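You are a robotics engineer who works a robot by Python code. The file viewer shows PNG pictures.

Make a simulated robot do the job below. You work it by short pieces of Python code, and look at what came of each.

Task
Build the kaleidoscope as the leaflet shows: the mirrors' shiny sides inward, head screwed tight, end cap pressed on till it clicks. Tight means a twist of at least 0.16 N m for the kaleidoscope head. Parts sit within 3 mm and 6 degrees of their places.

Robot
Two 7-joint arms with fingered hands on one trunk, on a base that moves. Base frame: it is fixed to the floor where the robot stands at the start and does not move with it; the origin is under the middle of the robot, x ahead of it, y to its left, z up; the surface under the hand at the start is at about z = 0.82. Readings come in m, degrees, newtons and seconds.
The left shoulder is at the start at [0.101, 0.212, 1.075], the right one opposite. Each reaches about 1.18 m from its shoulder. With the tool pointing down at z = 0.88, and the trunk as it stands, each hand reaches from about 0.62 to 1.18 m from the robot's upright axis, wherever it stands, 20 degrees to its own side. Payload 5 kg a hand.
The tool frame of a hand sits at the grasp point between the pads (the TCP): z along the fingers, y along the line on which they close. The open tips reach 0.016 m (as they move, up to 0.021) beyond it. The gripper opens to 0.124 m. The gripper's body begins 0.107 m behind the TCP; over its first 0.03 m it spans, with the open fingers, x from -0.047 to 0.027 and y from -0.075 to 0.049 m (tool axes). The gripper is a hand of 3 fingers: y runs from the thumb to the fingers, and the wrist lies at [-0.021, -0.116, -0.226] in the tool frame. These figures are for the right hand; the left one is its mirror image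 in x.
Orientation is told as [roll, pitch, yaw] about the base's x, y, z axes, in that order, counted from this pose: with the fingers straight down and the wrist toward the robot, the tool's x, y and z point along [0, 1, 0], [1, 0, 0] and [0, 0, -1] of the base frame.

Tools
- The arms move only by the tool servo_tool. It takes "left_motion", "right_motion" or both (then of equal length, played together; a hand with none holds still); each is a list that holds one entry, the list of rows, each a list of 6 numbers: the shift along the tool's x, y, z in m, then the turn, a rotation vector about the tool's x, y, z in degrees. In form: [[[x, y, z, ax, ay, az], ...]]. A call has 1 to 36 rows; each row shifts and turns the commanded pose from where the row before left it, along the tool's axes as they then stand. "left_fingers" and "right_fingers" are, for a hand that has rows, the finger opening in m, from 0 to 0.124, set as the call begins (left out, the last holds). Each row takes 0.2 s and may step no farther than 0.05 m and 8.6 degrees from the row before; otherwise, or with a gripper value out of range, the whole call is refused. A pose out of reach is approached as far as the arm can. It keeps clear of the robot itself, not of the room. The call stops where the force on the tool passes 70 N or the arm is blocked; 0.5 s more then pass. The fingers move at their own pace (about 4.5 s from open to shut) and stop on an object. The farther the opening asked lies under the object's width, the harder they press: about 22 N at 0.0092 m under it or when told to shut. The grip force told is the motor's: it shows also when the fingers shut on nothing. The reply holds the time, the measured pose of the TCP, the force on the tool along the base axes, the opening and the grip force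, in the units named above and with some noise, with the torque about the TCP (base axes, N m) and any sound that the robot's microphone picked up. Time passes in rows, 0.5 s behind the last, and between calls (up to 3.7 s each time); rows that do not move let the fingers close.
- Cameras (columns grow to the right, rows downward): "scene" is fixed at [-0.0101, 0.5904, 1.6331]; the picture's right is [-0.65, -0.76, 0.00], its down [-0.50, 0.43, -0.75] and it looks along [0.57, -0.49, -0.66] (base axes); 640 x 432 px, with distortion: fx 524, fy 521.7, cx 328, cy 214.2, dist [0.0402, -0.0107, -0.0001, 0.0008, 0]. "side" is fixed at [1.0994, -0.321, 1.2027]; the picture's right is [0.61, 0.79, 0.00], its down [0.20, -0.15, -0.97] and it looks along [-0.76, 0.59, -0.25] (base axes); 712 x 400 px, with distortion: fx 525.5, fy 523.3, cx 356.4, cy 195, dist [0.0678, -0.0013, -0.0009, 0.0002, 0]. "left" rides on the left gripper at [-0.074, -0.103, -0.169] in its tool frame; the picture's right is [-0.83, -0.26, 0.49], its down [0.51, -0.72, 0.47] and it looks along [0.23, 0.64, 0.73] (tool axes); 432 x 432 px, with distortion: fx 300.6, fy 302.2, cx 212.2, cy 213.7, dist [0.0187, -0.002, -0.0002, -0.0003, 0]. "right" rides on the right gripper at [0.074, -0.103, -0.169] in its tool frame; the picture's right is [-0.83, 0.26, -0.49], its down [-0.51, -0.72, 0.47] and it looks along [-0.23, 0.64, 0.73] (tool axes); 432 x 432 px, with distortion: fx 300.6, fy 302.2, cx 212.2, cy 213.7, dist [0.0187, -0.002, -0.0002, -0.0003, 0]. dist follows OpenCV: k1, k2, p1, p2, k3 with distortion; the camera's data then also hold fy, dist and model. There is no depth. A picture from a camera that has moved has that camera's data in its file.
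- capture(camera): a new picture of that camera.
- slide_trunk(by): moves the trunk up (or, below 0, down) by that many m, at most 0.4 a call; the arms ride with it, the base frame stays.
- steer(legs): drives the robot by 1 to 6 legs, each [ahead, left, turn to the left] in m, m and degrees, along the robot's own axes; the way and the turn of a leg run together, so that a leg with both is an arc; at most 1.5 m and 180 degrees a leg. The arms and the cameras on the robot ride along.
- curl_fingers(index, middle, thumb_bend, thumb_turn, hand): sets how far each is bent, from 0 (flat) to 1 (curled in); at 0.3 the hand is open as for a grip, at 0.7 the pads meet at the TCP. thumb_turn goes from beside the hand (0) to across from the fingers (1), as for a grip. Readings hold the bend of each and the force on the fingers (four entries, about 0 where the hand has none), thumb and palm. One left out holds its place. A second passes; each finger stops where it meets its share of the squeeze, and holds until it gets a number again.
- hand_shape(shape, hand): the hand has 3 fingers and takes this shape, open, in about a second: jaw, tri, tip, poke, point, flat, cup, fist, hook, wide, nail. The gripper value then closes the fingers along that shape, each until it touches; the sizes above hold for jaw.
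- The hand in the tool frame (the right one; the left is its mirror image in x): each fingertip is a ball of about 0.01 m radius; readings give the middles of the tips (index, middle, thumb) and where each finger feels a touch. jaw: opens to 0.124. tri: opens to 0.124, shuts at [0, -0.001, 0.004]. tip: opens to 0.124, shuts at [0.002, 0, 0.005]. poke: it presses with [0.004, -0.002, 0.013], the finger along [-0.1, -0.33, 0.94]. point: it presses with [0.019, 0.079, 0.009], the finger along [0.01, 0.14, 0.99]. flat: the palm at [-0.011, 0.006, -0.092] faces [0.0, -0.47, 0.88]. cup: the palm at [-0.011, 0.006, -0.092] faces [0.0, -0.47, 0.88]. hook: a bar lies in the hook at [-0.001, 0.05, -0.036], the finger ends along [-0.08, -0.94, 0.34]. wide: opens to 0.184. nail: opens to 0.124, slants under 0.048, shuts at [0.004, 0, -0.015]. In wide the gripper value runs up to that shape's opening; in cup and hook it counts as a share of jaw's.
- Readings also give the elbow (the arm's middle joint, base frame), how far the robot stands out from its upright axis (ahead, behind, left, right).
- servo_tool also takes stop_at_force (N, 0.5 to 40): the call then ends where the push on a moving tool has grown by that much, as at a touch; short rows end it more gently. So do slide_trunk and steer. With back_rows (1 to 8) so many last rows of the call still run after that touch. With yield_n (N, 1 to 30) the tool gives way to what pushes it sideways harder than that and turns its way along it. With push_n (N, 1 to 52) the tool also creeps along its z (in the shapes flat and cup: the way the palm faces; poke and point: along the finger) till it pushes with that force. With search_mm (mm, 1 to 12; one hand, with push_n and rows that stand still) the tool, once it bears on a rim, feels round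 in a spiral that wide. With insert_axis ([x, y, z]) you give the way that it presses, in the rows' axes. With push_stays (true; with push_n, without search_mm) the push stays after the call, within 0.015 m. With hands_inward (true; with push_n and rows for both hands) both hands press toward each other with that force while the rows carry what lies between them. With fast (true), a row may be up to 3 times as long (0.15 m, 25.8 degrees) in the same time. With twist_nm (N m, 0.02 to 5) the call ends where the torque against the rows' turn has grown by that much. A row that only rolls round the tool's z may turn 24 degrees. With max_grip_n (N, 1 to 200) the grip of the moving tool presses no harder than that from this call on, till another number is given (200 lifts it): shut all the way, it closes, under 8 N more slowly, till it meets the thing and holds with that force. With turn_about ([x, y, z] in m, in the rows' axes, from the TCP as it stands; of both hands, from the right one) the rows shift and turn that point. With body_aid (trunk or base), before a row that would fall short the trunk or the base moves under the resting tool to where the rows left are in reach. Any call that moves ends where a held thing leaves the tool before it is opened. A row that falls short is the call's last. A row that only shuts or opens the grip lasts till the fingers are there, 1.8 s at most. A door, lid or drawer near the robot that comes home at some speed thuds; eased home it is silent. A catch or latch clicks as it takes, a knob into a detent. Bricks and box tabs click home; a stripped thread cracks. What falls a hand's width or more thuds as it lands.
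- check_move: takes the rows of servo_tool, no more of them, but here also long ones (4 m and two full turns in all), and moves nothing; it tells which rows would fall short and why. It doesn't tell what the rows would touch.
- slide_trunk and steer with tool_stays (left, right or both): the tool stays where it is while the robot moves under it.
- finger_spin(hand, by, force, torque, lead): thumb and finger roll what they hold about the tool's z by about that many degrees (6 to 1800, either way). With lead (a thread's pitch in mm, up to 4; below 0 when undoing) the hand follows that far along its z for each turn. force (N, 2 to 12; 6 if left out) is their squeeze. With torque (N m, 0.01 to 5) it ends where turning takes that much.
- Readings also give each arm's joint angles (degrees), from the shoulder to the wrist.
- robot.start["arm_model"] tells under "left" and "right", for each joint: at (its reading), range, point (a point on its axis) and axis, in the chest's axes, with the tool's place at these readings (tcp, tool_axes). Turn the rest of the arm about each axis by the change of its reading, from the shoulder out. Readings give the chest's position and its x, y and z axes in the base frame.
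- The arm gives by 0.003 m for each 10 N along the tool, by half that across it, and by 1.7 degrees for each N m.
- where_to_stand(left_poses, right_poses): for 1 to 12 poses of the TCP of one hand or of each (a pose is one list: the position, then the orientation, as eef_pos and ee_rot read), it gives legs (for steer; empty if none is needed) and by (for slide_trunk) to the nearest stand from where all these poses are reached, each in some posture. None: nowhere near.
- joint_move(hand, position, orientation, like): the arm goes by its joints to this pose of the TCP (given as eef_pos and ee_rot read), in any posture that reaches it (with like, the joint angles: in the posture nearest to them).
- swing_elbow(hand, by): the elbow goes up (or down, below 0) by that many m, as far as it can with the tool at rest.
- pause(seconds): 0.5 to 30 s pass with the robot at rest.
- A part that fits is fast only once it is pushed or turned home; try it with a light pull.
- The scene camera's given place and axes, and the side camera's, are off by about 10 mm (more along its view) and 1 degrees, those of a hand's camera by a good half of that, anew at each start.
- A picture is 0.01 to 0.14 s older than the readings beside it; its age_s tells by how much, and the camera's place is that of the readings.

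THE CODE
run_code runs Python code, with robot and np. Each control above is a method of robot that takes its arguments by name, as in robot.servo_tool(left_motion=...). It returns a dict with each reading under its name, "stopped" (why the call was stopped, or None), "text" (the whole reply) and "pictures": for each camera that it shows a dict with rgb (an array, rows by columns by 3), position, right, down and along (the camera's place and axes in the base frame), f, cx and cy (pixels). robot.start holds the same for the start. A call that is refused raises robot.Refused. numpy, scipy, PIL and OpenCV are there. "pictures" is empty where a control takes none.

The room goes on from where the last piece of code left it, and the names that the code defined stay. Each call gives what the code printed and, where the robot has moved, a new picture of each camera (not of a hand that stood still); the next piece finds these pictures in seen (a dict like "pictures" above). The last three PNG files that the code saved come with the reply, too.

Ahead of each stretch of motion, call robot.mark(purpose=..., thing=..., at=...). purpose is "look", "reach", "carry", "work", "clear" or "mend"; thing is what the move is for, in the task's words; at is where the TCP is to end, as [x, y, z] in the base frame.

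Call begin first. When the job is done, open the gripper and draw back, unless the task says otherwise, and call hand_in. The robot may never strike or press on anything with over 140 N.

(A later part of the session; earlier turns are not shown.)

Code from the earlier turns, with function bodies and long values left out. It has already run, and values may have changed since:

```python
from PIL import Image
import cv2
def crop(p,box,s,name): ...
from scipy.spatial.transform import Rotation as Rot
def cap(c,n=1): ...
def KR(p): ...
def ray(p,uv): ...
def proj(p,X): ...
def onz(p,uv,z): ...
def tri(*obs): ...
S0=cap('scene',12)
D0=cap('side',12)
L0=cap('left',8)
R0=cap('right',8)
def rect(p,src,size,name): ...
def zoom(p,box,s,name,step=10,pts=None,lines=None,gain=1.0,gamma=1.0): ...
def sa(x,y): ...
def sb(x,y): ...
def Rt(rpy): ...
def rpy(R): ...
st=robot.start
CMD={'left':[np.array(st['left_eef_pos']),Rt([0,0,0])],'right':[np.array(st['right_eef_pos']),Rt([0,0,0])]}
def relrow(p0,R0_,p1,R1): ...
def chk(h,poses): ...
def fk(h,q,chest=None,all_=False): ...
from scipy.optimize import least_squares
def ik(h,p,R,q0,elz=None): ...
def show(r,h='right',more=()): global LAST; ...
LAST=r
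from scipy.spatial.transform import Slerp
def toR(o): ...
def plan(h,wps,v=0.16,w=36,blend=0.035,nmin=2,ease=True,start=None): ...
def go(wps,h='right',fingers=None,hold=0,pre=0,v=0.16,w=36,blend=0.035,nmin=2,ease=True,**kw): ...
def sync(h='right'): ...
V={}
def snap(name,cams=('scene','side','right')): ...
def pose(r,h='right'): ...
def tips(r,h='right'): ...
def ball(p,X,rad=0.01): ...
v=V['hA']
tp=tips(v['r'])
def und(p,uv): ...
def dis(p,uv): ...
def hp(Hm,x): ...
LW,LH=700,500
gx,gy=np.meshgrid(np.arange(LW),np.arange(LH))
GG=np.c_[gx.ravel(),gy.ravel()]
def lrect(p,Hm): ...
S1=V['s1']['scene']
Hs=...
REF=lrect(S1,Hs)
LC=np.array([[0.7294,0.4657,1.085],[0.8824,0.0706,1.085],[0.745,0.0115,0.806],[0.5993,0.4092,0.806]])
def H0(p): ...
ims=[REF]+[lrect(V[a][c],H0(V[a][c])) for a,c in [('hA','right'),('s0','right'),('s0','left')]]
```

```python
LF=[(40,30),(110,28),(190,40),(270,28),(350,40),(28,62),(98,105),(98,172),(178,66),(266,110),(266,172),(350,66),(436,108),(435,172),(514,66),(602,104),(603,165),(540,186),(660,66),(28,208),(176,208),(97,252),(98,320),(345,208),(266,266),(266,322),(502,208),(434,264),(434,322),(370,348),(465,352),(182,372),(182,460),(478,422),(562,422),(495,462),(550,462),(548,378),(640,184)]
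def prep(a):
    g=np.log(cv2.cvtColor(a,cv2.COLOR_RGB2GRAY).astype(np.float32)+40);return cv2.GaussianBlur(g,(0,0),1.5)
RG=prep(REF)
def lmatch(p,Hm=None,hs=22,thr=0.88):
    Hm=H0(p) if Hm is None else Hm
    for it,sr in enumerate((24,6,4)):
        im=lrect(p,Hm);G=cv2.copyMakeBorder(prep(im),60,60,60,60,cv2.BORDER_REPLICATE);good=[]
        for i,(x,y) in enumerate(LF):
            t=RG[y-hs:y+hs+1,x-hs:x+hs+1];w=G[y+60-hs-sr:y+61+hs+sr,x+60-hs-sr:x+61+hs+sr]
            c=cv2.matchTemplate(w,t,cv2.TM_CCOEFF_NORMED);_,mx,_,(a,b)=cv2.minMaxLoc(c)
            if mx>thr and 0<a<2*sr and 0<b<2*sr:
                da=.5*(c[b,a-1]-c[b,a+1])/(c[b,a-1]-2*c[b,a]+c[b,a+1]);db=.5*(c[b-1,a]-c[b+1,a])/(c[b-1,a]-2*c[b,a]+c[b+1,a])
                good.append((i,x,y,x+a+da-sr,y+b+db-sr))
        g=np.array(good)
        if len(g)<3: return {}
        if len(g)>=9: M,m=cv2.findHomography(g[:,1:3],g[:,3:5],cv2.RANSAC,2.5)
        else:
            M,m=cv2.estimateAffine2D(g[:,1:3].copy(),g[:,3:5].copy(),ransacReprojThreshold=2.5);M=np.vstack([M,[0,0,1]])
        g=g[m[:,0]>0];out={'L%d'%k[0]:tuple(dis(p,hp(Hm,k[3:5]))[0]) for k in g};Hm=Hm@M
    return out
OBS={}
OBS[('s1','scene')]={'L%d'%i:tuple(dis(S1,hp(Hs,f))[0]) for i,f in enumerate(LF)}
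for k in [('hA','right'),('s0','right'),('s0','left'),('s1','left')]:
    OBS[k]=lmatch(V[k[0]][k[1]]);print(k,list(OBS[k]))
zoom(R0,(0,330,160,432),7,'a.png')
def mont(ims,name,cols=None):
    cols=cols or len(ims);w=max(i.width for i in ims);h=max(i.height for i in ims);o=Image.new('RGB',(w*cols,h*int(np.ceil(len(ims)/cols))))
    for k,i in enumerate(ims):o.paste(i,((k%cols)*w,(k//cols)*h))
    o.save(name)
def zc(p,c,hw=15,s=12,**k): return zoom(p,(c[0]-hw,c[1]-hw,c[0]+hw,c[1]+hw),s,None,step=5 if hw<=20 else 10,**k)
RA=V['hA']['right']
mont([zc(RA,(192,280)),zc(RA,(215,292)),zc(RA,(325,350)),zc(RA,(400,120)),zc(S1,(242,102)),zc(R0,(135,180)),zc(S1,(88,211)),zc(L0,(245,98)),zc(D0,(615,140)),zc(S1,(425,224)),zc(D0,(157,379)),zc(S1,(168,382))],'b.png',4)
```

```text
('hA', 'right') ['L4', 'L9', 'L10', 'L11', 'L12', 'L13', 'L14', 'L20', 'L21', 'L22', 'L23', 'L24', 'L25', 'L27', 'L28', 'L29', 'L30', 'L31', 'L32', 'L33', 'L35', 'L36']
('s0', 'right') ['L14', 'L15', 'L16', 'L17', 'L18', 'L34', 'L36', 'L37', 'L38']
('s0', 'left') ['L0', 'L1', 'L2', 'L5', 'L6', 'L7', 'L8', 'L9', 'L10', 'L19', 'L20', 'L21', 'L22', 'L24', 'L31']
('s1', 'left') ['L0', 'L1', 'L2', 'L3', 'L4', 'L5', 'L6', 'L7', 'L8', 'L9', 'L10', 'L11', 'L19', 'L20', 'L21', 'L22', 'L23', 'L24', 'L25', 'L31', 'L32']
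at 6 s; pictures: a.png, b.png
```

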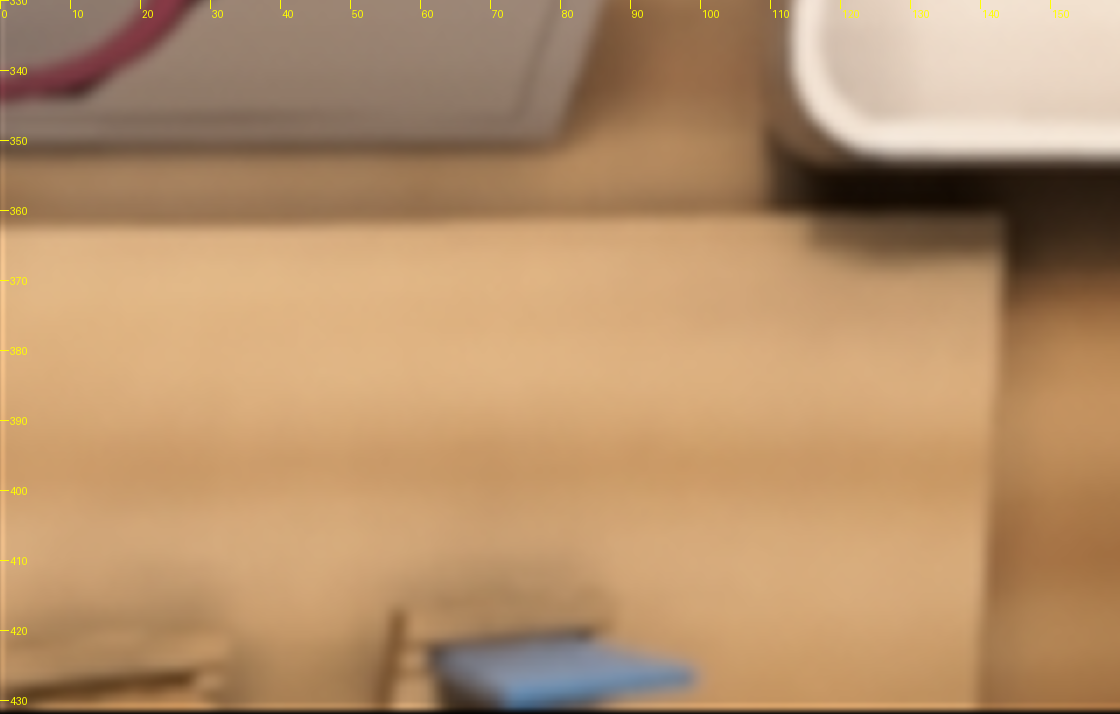

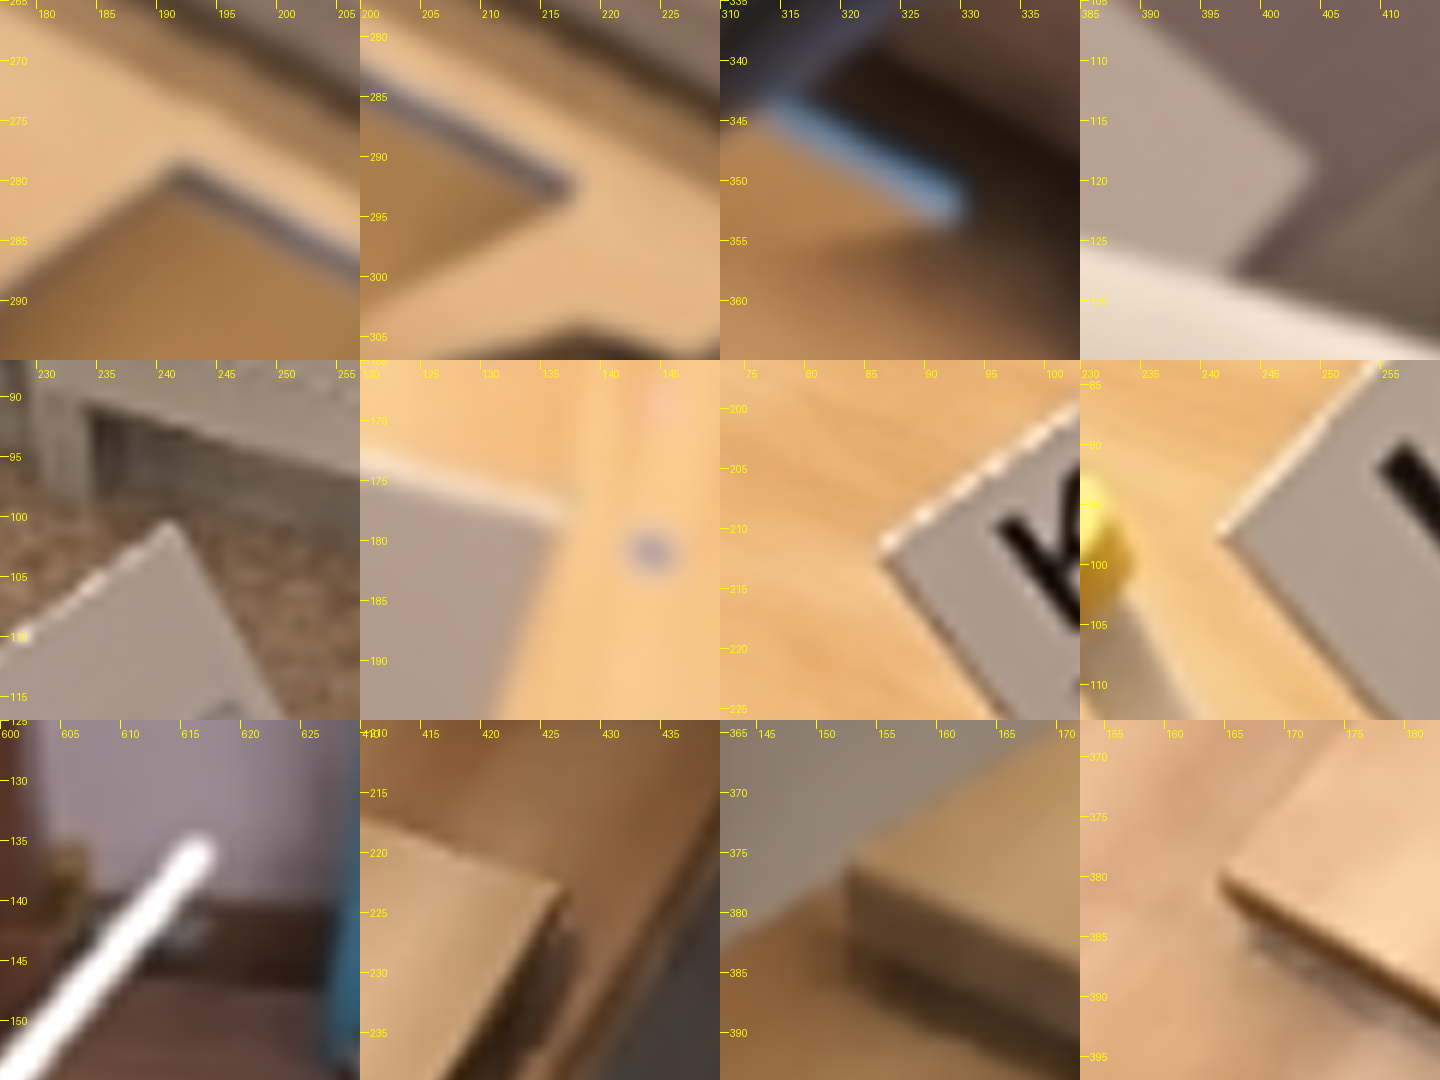

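```python
def add(k,**o): OBS.setdefault(k,{}).update(o)
KS,KD=('s1','scene'),('s1','side')
add(KS,A_near=sa(202,571),A_far=sa(286,480),B_near=sa(396,360),B_far=sa(473,269),C_near=sa(581,149),C_far=sa(652,66),tubetop=(296.5,285.6),captop=(322.3,276.4),celltop=(229.8,328.2),headtop=(255.5,367.9),LTR=(241.2,100.4),LTL=(86,211.8),BNR=(427,222.8),BFL=(164,379.5),BFR=(331.5,190.2))
add(KD,A_near=sb(648,59),A_far=sb(572,106),B_near=sb(450,178),B_far=sb(366,233),C_near=sb(221,319),C_far=sb(119,381),tubetop=(386,205.9),captop=(361,290.5),celltop=(458.2,265.6),headtop=(418.1,232),LTL=(617,135.5),BNR=(152.3,375.6))
add(('hA','right'),A_near=(191.6,279.2),A_far=(217.6,293.1),C_far=(330.2,352.3),LTR=(404.7,118.6),captop=(93.2,346.8))
add(('s0','right'),C_far=(99.3,426.7),BFR=(143.8,360.3),LTR=(137.2,177.8))
add(('s0','left'),LTL=(241.3,97.5))
TIP=[(('hA','scene'),0,(294.3,194.8),.5),(('hA','scene'),1,(301.0,188.5),.5),(('hA','scene'),2,(329.6,203.6),1.0),
     (('hA','side'),1,(390.3,209.6),.7),(('hA','side'),2,(349.2,197.7),.7),
     (('hA','right'),0,(228.3,230.8),.7),(('hA','right'),1,(252.6,245.6),.7)]
SAMEZ=[['A_near','A_far','B_near','B_far','C_near','C_far'],['LTR','LTL'],['BNR','BFL','BFR']]
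def rod(v): return cv2.Rodrigues(np.array(v,float))[0]
def fproj(K,dist,R,c,X):
    Xc=(np.atleast_2d(X)-c)@R.T;x=Xc[:,:2]/Xc[:,2:];k1,k2,p1,p2,k3=dist;r2=(x**2).sum(1);f=1+k1*r2+k2*r2*r2
    xd=x[:,0]*f+2*p1*x[:,0]*x[:,1]+p2*(r2+2*x[:,0]**2);yd=x[:,1]*f+p1*(r2+2*x[:,1]**2)+2*p2*x[:,0]*x[:,1]
    return np.c_[xd*K[0,0]+K[0,2],yd*K[1,1]+K[1,2]]
CAL={c:np.zeros(6) for c in ('scene','side','right','left')};VC={};PT={}
def corr(name,c):
    p=dict(V[name][c]);K,R=KR(p);d=CAL[c]+VC.get((name,c),0)
    p['position']=p['position']+R.T@d[:3];R=rod(d[3:])@R;p['right'],p['down'],p['along']=R;return p
SIG={}
def BA(verbose=True):
    cams=list(CAL);hv=[k for k in OBS if k[1] in('left','right')]
    cnt={}
    for k,o in OBS.items():
        for n in o:cnt.setdefault(n,[]).append(k)
    names=[n for n in cnt if len(cnt[n])>1];idx={n:i for i,n in enumerate(names)}
    X0=np.array([tri(*[(corr(*k),OBS[k][n]) for k in cnt[n]])[0] for n in names])
    base={k:(*KR(V[k[0]][k[1]]),V[k[0]][k[1]]['position'],V[k[0]][k[1]]['dist']) for k in set(OBS)|{t[0] for t in TIP}}
    ob={k:([idx[n] for n in o if n in idx],np.array([o[n] for n in o if n in idx]),np.array([SIG.get(n,.35) for n in o if n in idx])[:,None]) for k,o in OBS.items()}
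    ob={k:o for k,o in ob.items() if len(o[0])}
    tX=[tips(V[t[0][0]]['r'])[t[1]] for t in TIP];Li=[idx[n] for n in names if n[0]=='L' and n[1:].isdigit()]
    n0=6*(len(cams)+len(hv))
    def pr(x,k,X):
        K,R,c,dist=base[k];d=x[6*cams.index(k[1]):][:6]
        if k in hv:d=d+x[6*(4+hv.index(k)):][:6]
        return fproj(K,dist,rod(d[3:])@R,c+R.T@d[:3],X)
    def f(x):
        X=x[n0:].reshape(-1,3);e=[]
        for k,(ii,uv,sg) in ob.items():e.append(((pr(x,k,X[ii])-uv)/sg).ravel())
        for t,Xt in zip(TIP,tX):e.append((pr(x,t[0],Xt)[0]-t[2])/t[3])
        for i,c in enumerate(cams):e.append(x[6*i:6*i+6]/(np.array([.008,.008,.014,.014,.014,.014])*(1 if i<2 else .6)))
        for i in range(len(hv)):e.append(x[6*(4+i):][:6]/np.array([.0003]*3+[.0008]*3))
        for g in SAMEZ:
            z=X[[idx[n] for n in g if n in idx],2];e.append((z-z.mean())/.0003)
        Y=X[Li];A_=np.c_[Y[:,1:],np.ones(len(Y))];e.append((A_@np.linalg.lstsq(A_,Y[:,0],rcond=None)[0]-Y[:,0])/.0002)
        return np.concatenate(e)
    x0=np.r_[np.concatenate([CAL[c] for c in cams]),np.zeros(6*len(hv)),X0.ravel()]
    s=least_squares(f,x0,loss='soft_l1',f_scale=2,x_scale=.001,max_nfev=40);x=s.x
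    sd=np.sqrt(np.diag(np.linalg.inv(s.jac.T@s.jac)))
    for i,c in enumerate(cams):CAL[c]=x[6*i:6*i+6];print(c,CAL[c][:3]*1000,np.degrees(CAL[c][3:]),'sd',(sd[6*i:6*i+3]*1000).round(1))
    for i,k in enumerate(hv):VC[k]=x[6*(4+i):][:6]
    X=x[n0:].reshape(-1,3)
    for n in names:
        PT[n]=X[idx[n]]
        if verbose and idx[n] not in Li:print(n,PT[n],(sd[n0+3*idx[n]:][:3]*1000).round(1),[round(float(np.linalg.norm(pr(x,k,PT[n])[0]-OBS[k][n])),1) for k in cnt[n]])
    for k,(ii,uv,sg) in ob.items():print(k,'rms %.2f'%np.sqrt(((pr(x,k,X[ii])-uv)**2).mean()),(VC[k]*1000).round(1) if k in VC else '')
    print('tips',[(pr(x,t[0],Xt)[0]-t[2]).round(1) for t,Xt in zip(TIP,tX)])
BA()
for n in V:
    p,R=pose(V[n]['r']);c=V[n]['right'];print(R.T@(c['position']-p),R.T@c['along'],R.T@c['right'])
```

```text
scene [13.7547 -2.6509 -4.7963] [0.0349 0.9151 0.5098] sd [3.7 2.5 2.5]
side [ 1.2685  6.9165 -1.2306] [-0.0057 -0.7186  0.1061] sd [2.3 3.3 2.6]
right [-6.0401  3.0902 -2.5254] [ 0.1611  0.3066 -0.4809] sd [0.8 0.9 1. ]
left [2.1179 2.8776 6.9747] [ 0.6894 -0.3971 -0.2814] sd [1.8 1.7 2.1]
A_near [0.5974 0.1235 0.9613] [0.7 0.5 0.6] [0.2, 0.0, 0.2]
A_far [0.6069 0.0988 0.9612] [0.7 0.5 0.6] [0.1, 0.0, 0.0]
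B_near [0.6197 0.0635 0.961 ] [1.  0.8 0.6] [0.4, 0.3]
B_far [0.6304 0.0385 0.9611] [0.9 0.8 0.6] [0.1, 0.1]
C_near [0.6442 0.002  0.9611] [1.  0.8 0.6] [0.1, 0.1]
C_far [ 0.6541 -0.0223  0.9612] [0.7 0.6 0.6] [0.4, 0.0, 0.1, 0.1]
tubetop [0.4734 0.243  0.9574] [1.1 1.  1.1] [0.1, 0.1]
captop [0.5335 0.1386 0.8556] [0.8 0.6 1.1] [0.1, 0.4, 1.4]
celltop [0.5484 0.3451 0.8492] [1.3 1.  1.3] [0.1, 0.1]
headtop [0.4329 0.3628 0.8758] [1.4 1.1 1.5] [0.2, 0.2]
LTR [0.8768 0.0785 1.084 ] [1. 1. 1.] [0.1, 0.1, 0.1]
LTL [0.7262 0.4703 1.0839] [1.5 1.1 1. ] [0.1, 0.1, 0.1]
BNR [ 0.5241 -0.1645  0.8321] [1.4 1.2 1.3] [0.1, 0.1]
BFR [ 0.7568 -0.0749  0.8321] [1.3 1.2 1.3] [0.4, 0.2]
('s1', 'scene') rms 0.10 
('hA', 'right') rms 0.08 [-0.1 -0.   0.  -0.   0.  -0.1]
('s0', 'right') rms 0.07 [ 0.   0.  -0.   0.1  0.   0. ]
('s0', 'left') rms 0.05 [ 0.1 -0.1 -0.  -0.3 -0.2 -0. ]
('s1', 'left') rms 0.05 [-0.1  0.1  0.1  0.4  0.2  0. ]
('s1', 'side') rms 0.31 
tips [array([ 0. , -0.3]), array([ 0.3, -0.3]), array([-0.5, -0.5]), array([-0.1, -0.1]), array([0. , 0.4]), array([ 0. , -0.3]), array([-0.8,  0.4])]
[ 0.0748 -0.1031 -0.1697] [-0.232   0.6404  0.7323] [-0.8302  0.2619 -0.4921]
[ 0.0742 -0.1024 -0.1689] [-0.2337  0.6415  0.7307] [-0.8299  0.2599 -0.4937]
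[ 0.0745 -0.1021 -0.1705] [-0.2311  0.64    0.7328] [-0.8301  0.2633 -0.4916]
at 6 s; pictures: none, as the robot has not moved
```

```python
MP=np.array([0.0742,-0.1028,-0.1694]);_a=np.array([-0.232,0.6404,0.7322]);_r=np.array([-0.8302,0.2617,-0.4922])
u,s_,vt=np.linalg.svd(np.array([_r,np.cross(_a,_r),_a]));MR=u@vt
def tool(c=None):
    c=c or robot.capture(camera='right')['pictures']['right'];K,R=KR(c);Rw=R.T@MR;return c['position']-Rw@MP,Rw
for n in V:
    p,R=tool(V[n]['right']);print(n,p,rpy(R))
def snap(name,cams=('scene','side','right')):
    V[name]={c:cap(c,4) for c in cams};V[name]['r']={k:v for k,v in LAST.items() if k!='pictures'}
    p,R=tool(V[name]['right']);V[name]['T']=(p,R);V[name]['r']['right_eef_pos']=p;V[name]['r']['right_ee_rot']=rpy(R)
    print('tool',p,rpy(R),'err mm',(p-CMD['right'][0])*1000);return V[name]
for n in V:
    p,R=tool(V[n]['right']);V[n]['T']=(p,R);V[n]['r']['right_eef_pos']=p;V[n]['r']['right_ee_rot']=rpy(R)
BA(False)
YW=21.2
def gpose(m):
    c=(PT[m+'_near']+PT[m+'_far'])/2;return c-Rt([0,0,YW])@np.array([-0.0035,-0.0005,-0.0045])
print(gpose('A'))
robot.mark(purpose='reach',thing='first mirror',at=gpose('A').tolist())
r=go([(gpose('A'),YW)],fingers=0.02,v=0.06)
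snap('gA')
def look(name,X,hw=(40,50,90),lines=None,out='a.png',gamma=.8,S=520):
    ims=[]
    for c,h_ in zip(('scene','side','right'),hw):
        p=corr(name,c);ims.append(zc(p,proj(p,X)[0],h_,S/2/h_,lines=[proj(p,l) for l in lines] if lines is not None else None,gamma=gamma))
    mont(ims,out)
look('gA',gpose('A'),hw=(25,35,60),lines=[np.array([PT['A_near'],PT['A_far']])])
```

```text
s0 [ 0.7512 -0.0132  1.2015] [0.0027 0.0068 0.0038]
s1 [ 0.7523 -0.0141  1.2005] [-0.0728  0.0006 -0.0676]
hA [0.5914 0.1136 1.0159] [-0.0815 -0.0453 20.8714]
scene [13.1642 -3.2799 -6.033 ] [0.0385 0.9247 0.5142] sd [3.7 2.5 2.5]
side [ 2.1265  6.2548 -1.5726] [-0.0313 -0.713   0.0994] sd [2.3 3.3 2.6]
right [-5.8303  1.9111 -3.1684] [ 0.1596  0.3289 -0.4776] sd [0.8 0.9 1. ]
left [0.8587 2.646  6.3894] [ 0.698  -0.3819 -0.2706] sd [1.8 1.7 2. ]
('s1', 'scene') rms 0.10 
('hA', 'right') rms 0.08 [-0.  -0.   0.  -0.  -0.  -0.1]
('s0', 'right') rms 0.08 [ 0.   0.  -0.   0.1  0.1  0. ]
('s0', 'left') rms 0.05 [ 0.1 -0.1 -0.  -0.3 -0.2 -0. ]
('s1', 'left') rms 0.05 [-0.1  0.1  0.   0.4  0.2  0. ]
('s1', 'side') rms 0.31 
tips [array([ 0. , -0.3]), array([ 0.3, -0.3]), array([-0.5, -0.6]), array([-0.1, -0.2]), array([0. , 0.4]), array([-0. , -0.3]), array([-0.8,  0.4])]
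[0.6017 0.1153 0.9576]
t 7.7 stopped: None
   right_eef_pos [0.6014, 0.1162, 0.9589]
   right_ee_rot [0.0, 0.1, 21.3]
   right_contact_force [0.8, 0.4, 0.0]
   right_ft_torque [-0.01, 0.0, -0.01]
   right_finger_gap 0.0223
   right_grasp_force 0.1
   right_shape jaw
   right_bend [0.64, 0.64, 0.63, 1.0]
   right_finger forces [0.0, 0.1, 0.1, 0.0, 0.0, 0.1]
   right_fingertips [[0.0082, 0.0195, 0.0053], [-0.0155, 0.0197, 0.0052], [0.0003, -0.0214, 0.0026]]
   right_joint angles [93.2, 24.2, -75.3, 121.8, 39.5, -91.1, 66.5]
   right_elbow [0.4871, -0.3737, 1.0809]
   right joints allow a turn about the tool's z of [100.0, -240.0]
   trunk travel left (down, up) [-0.444, 0.12]
   robot x, y, heading [0.0015, -0.0041, 0.3]
   chest position [0.0524, -0.0003, 1.2594]
   rows 7 cmd [0.6017 0.1153 0.9576] [ 0.   0.  21.2] err mm [-0.308   0.8591  1.2558]
tool [0.6012 0.1168 0.9585] [ 0.0651  0.0806 21.342 ] err mm [-0.5458  1.4525  0.8272]
at 8 s; pictures: scene, right, side, a.png
```

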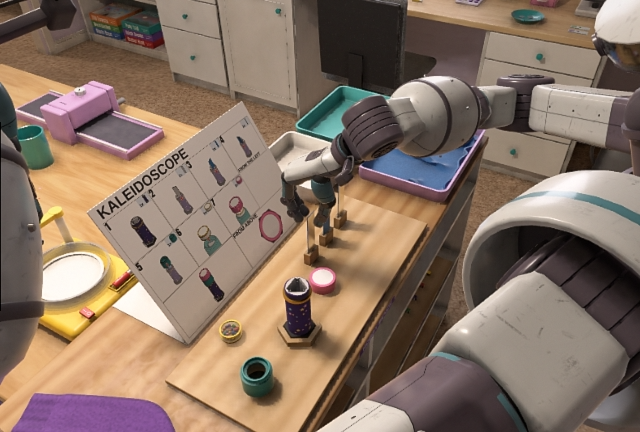

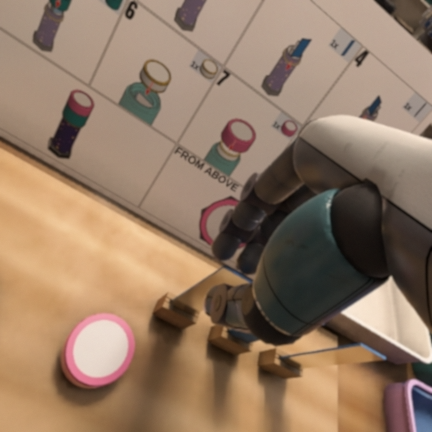

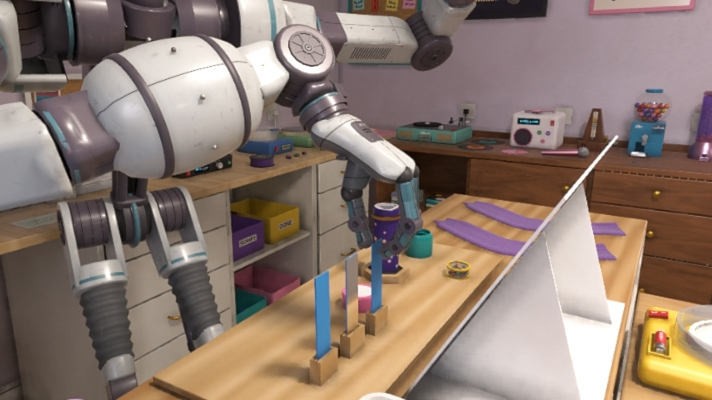

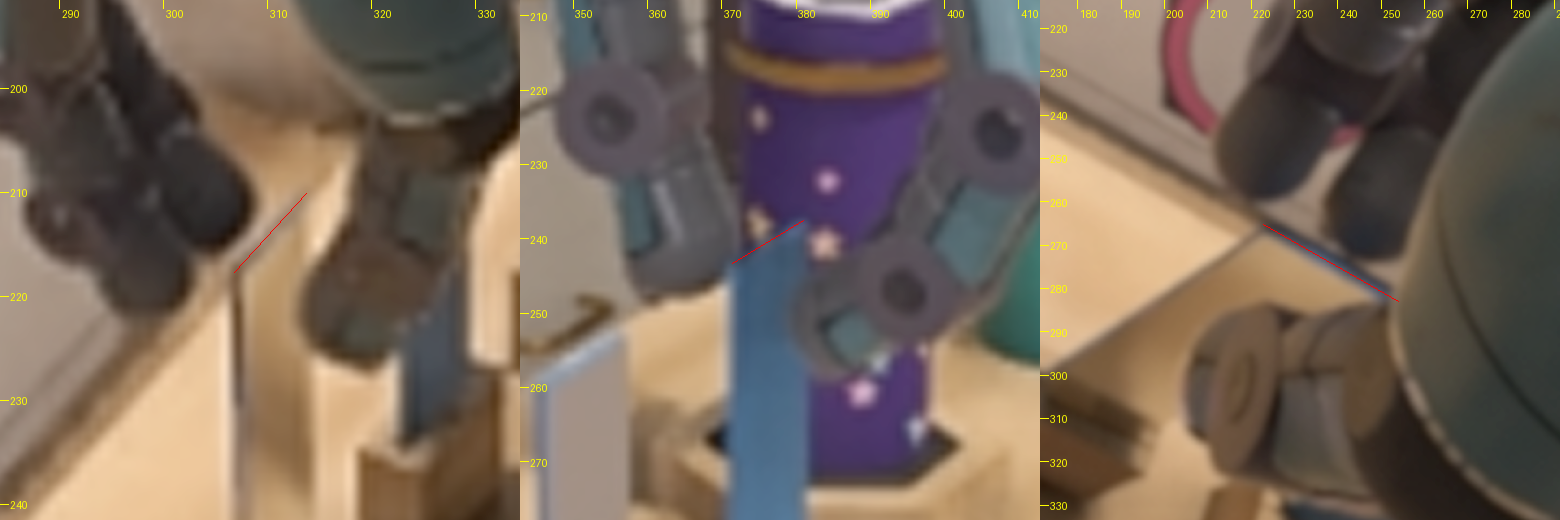

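```python
def Hc(name):
    p=corr(name,'right');K,R=KR(p);ii=[i for i in range(len(LF)) if 'L%d'%i in PT]
    x=(np.array([PT['L%d'%i] for i in ii])-p['position'])@R.T@K.T;ok=x[:,2]>.05;x=x[:,:2]/x[:,2:]
    return cv2.findHomography(np.array(LF,float)[ii][ok],x[ok])[0]
OBS[('gA','right')]=lmatch(V['gA']['right'],Hc('gA'));print(list(OBS[('gA','right')]))
BA(False)
def gpose(m):
    c=(PT[m+'_near']+PT[m+'_far'])/2;return c-Rt([0,0,YW])@np.array([-0.0035,-0.0005,-0.0055])
g=gpose('A');print(g,V['gA']['T'][0])
off=V['gA']['T'][0]-CMD['right'][0]
r=go([(g-off,YW)],fingers=0.0,hold=5,max_grip_n=15,ease=False)
snap('cA');look('cA',g,hw=(25,35,60),lines=[np.array([PT['A_near'],PT['A_far']])])
```

```text
['L12', 'L13', 'L14', 'L15', 'L22', 'L23', 'L24', 'L25', 'L27', 'L28', 'L29', 'L30', 'L31', 'L32', 'L33']
scene [12.8226 -2.8001 -5.6445] [0.0096 0.9049 0.5236] sd [3.7 2.5 2.3]
side [ 2.2239  6.3282 -1.3842] [-0.0359 -0.7049  0.0831] sd [2.3 3.3 2.5]
right [-6.0495  1.5969 -2.9832] [ 0.1977  0.3069 -0.4408] sd [0.7 0.9 1. ]
left [0.8846 2.7089 6.9443] [ 0.6725 -0.4173 -0.2762] sd [1.7 1.7 2. ]
('s1', 'scene') rms 0.10 
('hA', 'right') rms 0.09 [ 0.1  0.1  0.1  0.2 -0.2 -0.5]
('s0', 'right') rms 0.12 [ 0.   0.  -0.   0.1  0.1  0. ]
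('s0', 'left') rms 0.06 [ 0.1 -0.1 -0.  -0.3 -0.3 -0. ]
('s1', 'left') rms 0.06 [-0.1  0.1  0.1  0.4  0.2 -0. ]
('s1', 'side') rms 0.31 
('gA', 'right') rms 0.09 [-0.1 -0.1 -0.  -0.3  0.2  0.4]
tips [array([ 0. , -0.3]), array([ 0.3, -0.3]), array([-0.5, -0.6]), array([-0. , -0.2]), array([0. , 0.4]), array([-0. , -0.3]), array([-0.8,  0.4])]
[0.6017 0.1153 0.9567] [0.6012 0.1168 0.9585]
t 9.6 stopped: None
   right_eef_pos [0.6015, 0.1132, 0.9566]
   right_ee_rot [0.0, 0.1, 21.3]
   right_contact_force [0.5, -0.1, -0.7]
   right_mean force [0.48, 0.21, 0.31]
   right_ft_torque [-0.02, -0.05, 0.06]
   right_finger_gap 0.0
   right_grasp_force 14.8
   right_shape jaw
   right_bend [0.71, 0.71, 0.7, 1.0]
   right_finger forces [6.9, 5.8, 0.0, 0.1, 12.0, 0.0]
   right_fingertips [[0.0093, 0.0055, 0.0037], [-0.0152, 0.0066, 0.0053], [0.0005, -0.0117, 0.0033]]
   right_touch [[0.0091, -0.0017, 0.0043], [-0.0161, -0.0015, 0.0054], [-0.0004, -0.0028, 0.0029]]
   right_joint angles [93.0, 24.5, -75.4, 121.8, 39.3, -90.8, 66.3]
   right_elbow [0.485, -0.3756, 1.0792]
   right joints allow a turn about the tool's z of [100.0, -240.0]
   trunk travel left (down, up) [-0.444, 0.12]
   robot x, y, heading [0.0015, -0.0041, 0.3]
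   chest position [0.0523, -0.0003, 1.2594]
   rows 7 cmd [0.6023 0.1139 0.9558] [ 0.   0.  21.2] err mm [-0.7831 -0.6583  0.7626]
tool [0.6019 0.1144 0.9564] [-0.0839  0.034  21.3722] err mm [-0.4153  0.5394  0.6104]
at 10 s; pictures: scene, right, side, a.png
```

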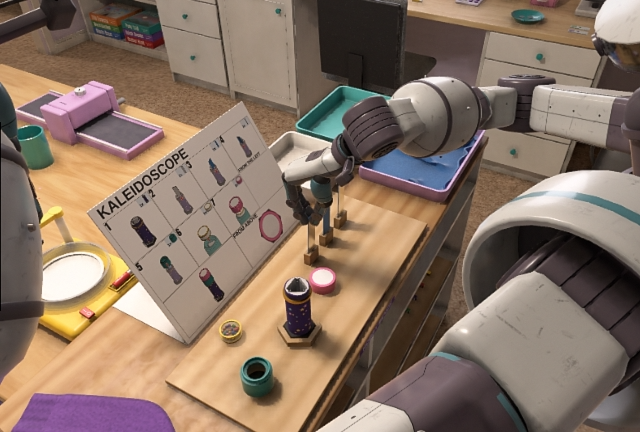

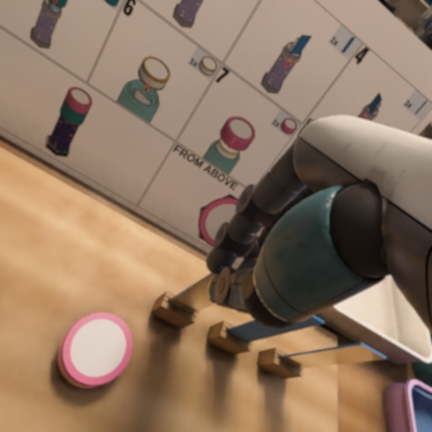

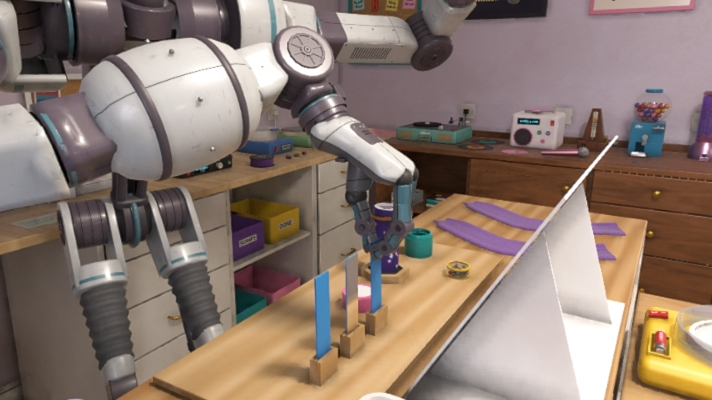

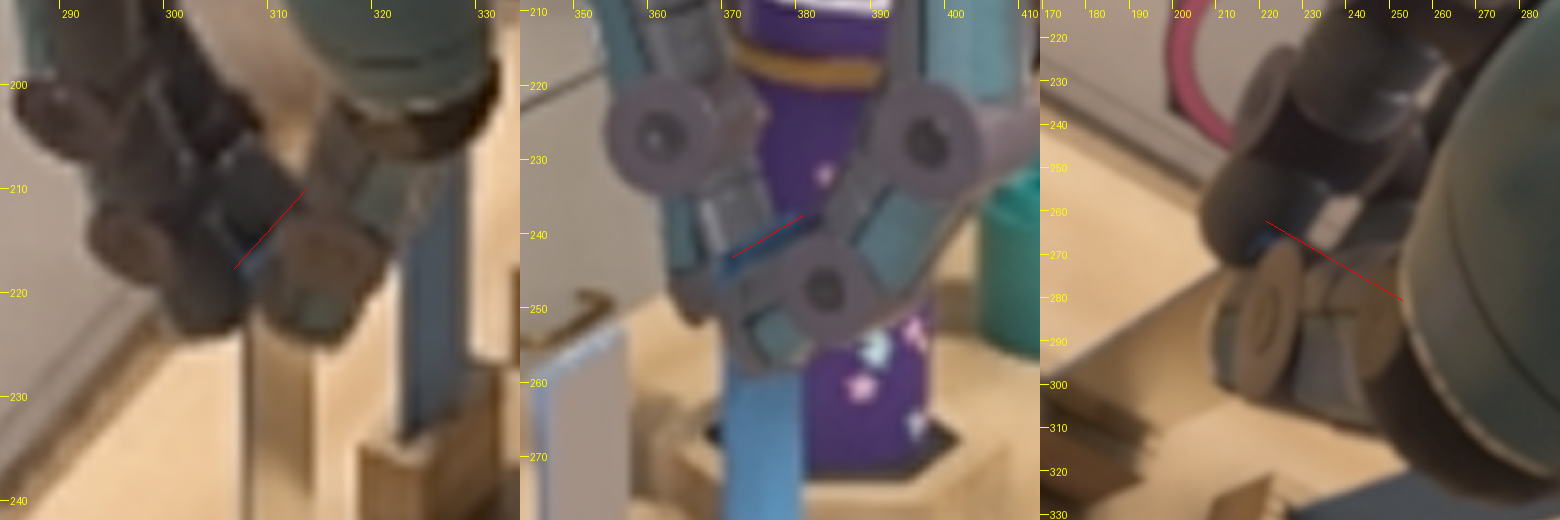

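```python
TT=PT['tubetop'].copy();print(TT)
def u2(a): return np.array([np.cos(np.radians(a)),np.sin(np.radians(a)),0])
Z=np.array([0,0,1.])
tgt=TT+0.008*u2(YW)-Rt([0,0,YW])@np.array([-0.003,-0.002,0.124])+0.014*Z
robot.mark(purpose='carry',thing='first mirror',at=(tgt-0.11*Z).tolist())
p0=CMD['right'][0].copy()
r=go([(p0+0.165*Z,YW),(tgt+0.02*Z,YW),(tgt,YW)],v=0.10,blend=0.05,hold=1)
snap('oA');look('oA',TT+0.05*Z,hw=(45,70,70))
```

```text
[0.4737 0.2437 0.9583]
t 14.2 stopped: None
   right_eef_pos [0.481, 0.2501, 1.0978]
   right_ee_rot [0.0, 0.1, 21.3]
   right_contact_force [-0.2, 0.5, -0.4]
   right_ft_torque [-0.01, 0.0, 0.01]
   right_finger_gap 0.0
   right_grasp_force 15.3
   right_shape jaw
   right_bend [0.71, 0.71, 0.69, 1.0]
   right_finger forces [8.1, 5.4, 0.0, 0.1, 13.6, 0.0]
   right_fingertips [[0.0084, 0.0068, 0.0041], [-0.0161, 0.0059, 0.0044], [0.0005, -0.0117, 0.0033]]
   right_touch [[0.0095, 0.0, 0.004], [-0.0151, -0.0007, 0.0051], [0.0003, -0.003, 0.0025]]
   right_joint angles [121.1, 5.5, -83.9, 121.5, 60.6, -95.6, 92.3]
   right_elbow [0.547, -0.2227, 1.297]
   right joints allow a turn about the tool's z of [100.0, -250.0]
   trunk travel left (down, up) [-0.444, 0.12]
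   robot x, y, heading [0.0015, -0.0041, 0.3]
   chest position [0.0521, -0.0, 1.2579]
   rows 22 cmd [0.4819 0.2501 1.0963] [ 0.   0.  21.2] err mm [-0.9047 -0.0407  1.4577]
tool [0.4831 0.2513 1.0966] [-0.0451  0.0612 21.2673] err mm [1.188  1.1102 0.3065]
at 14 s; pictures: scene, right, side, a.png
```

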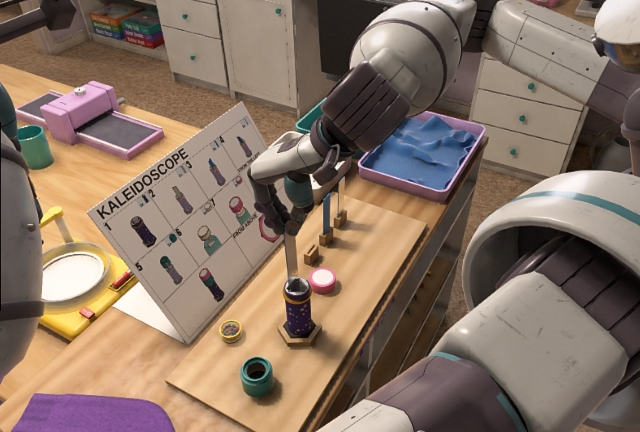

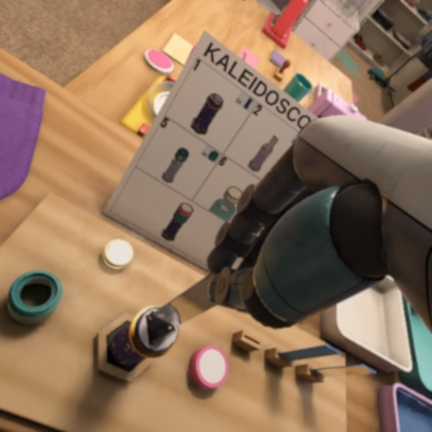

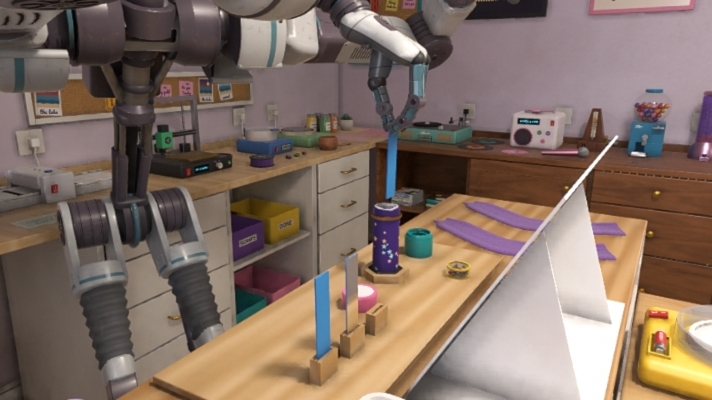

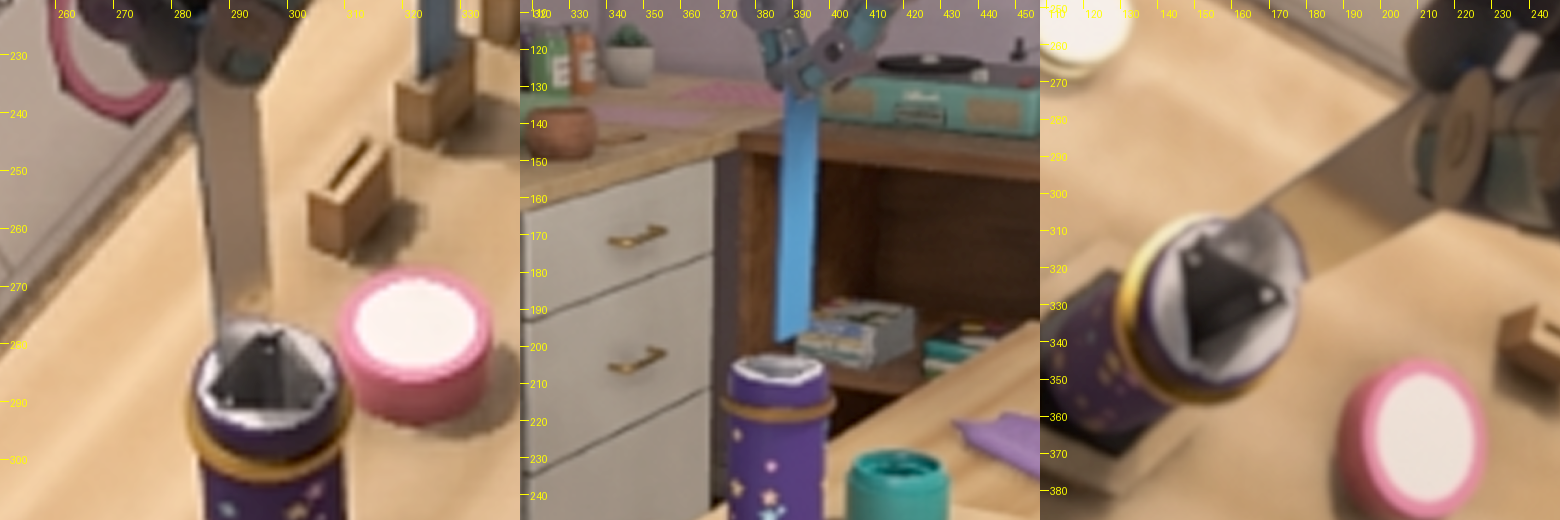

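```python
v=V['oA']
zoom(v['right'],(125,285,205,365),13,'a.png',step=5,gamma=.7)
zoom(v['scene'],(275,235,320,305),15,'b.png',step=5,gamma=.7)
zoom(v['side'],(365,125,410,225),11,'c.png',step=5)
OBS[('oA','right')]=lmatch(v['right'],Hc('oA'));print(list(OBS[('oA','right')]))
```

```text
['L0', 'L1', 'L2', 'L3', 'L5', 'L6', 'L7', 'L8', 'L9', 'L10', 'L19', 'L20', 'L21', 'L22', 'L25', 'L31', 'L32']
at 14 s; pictures: a.png, b.png, c.png
```

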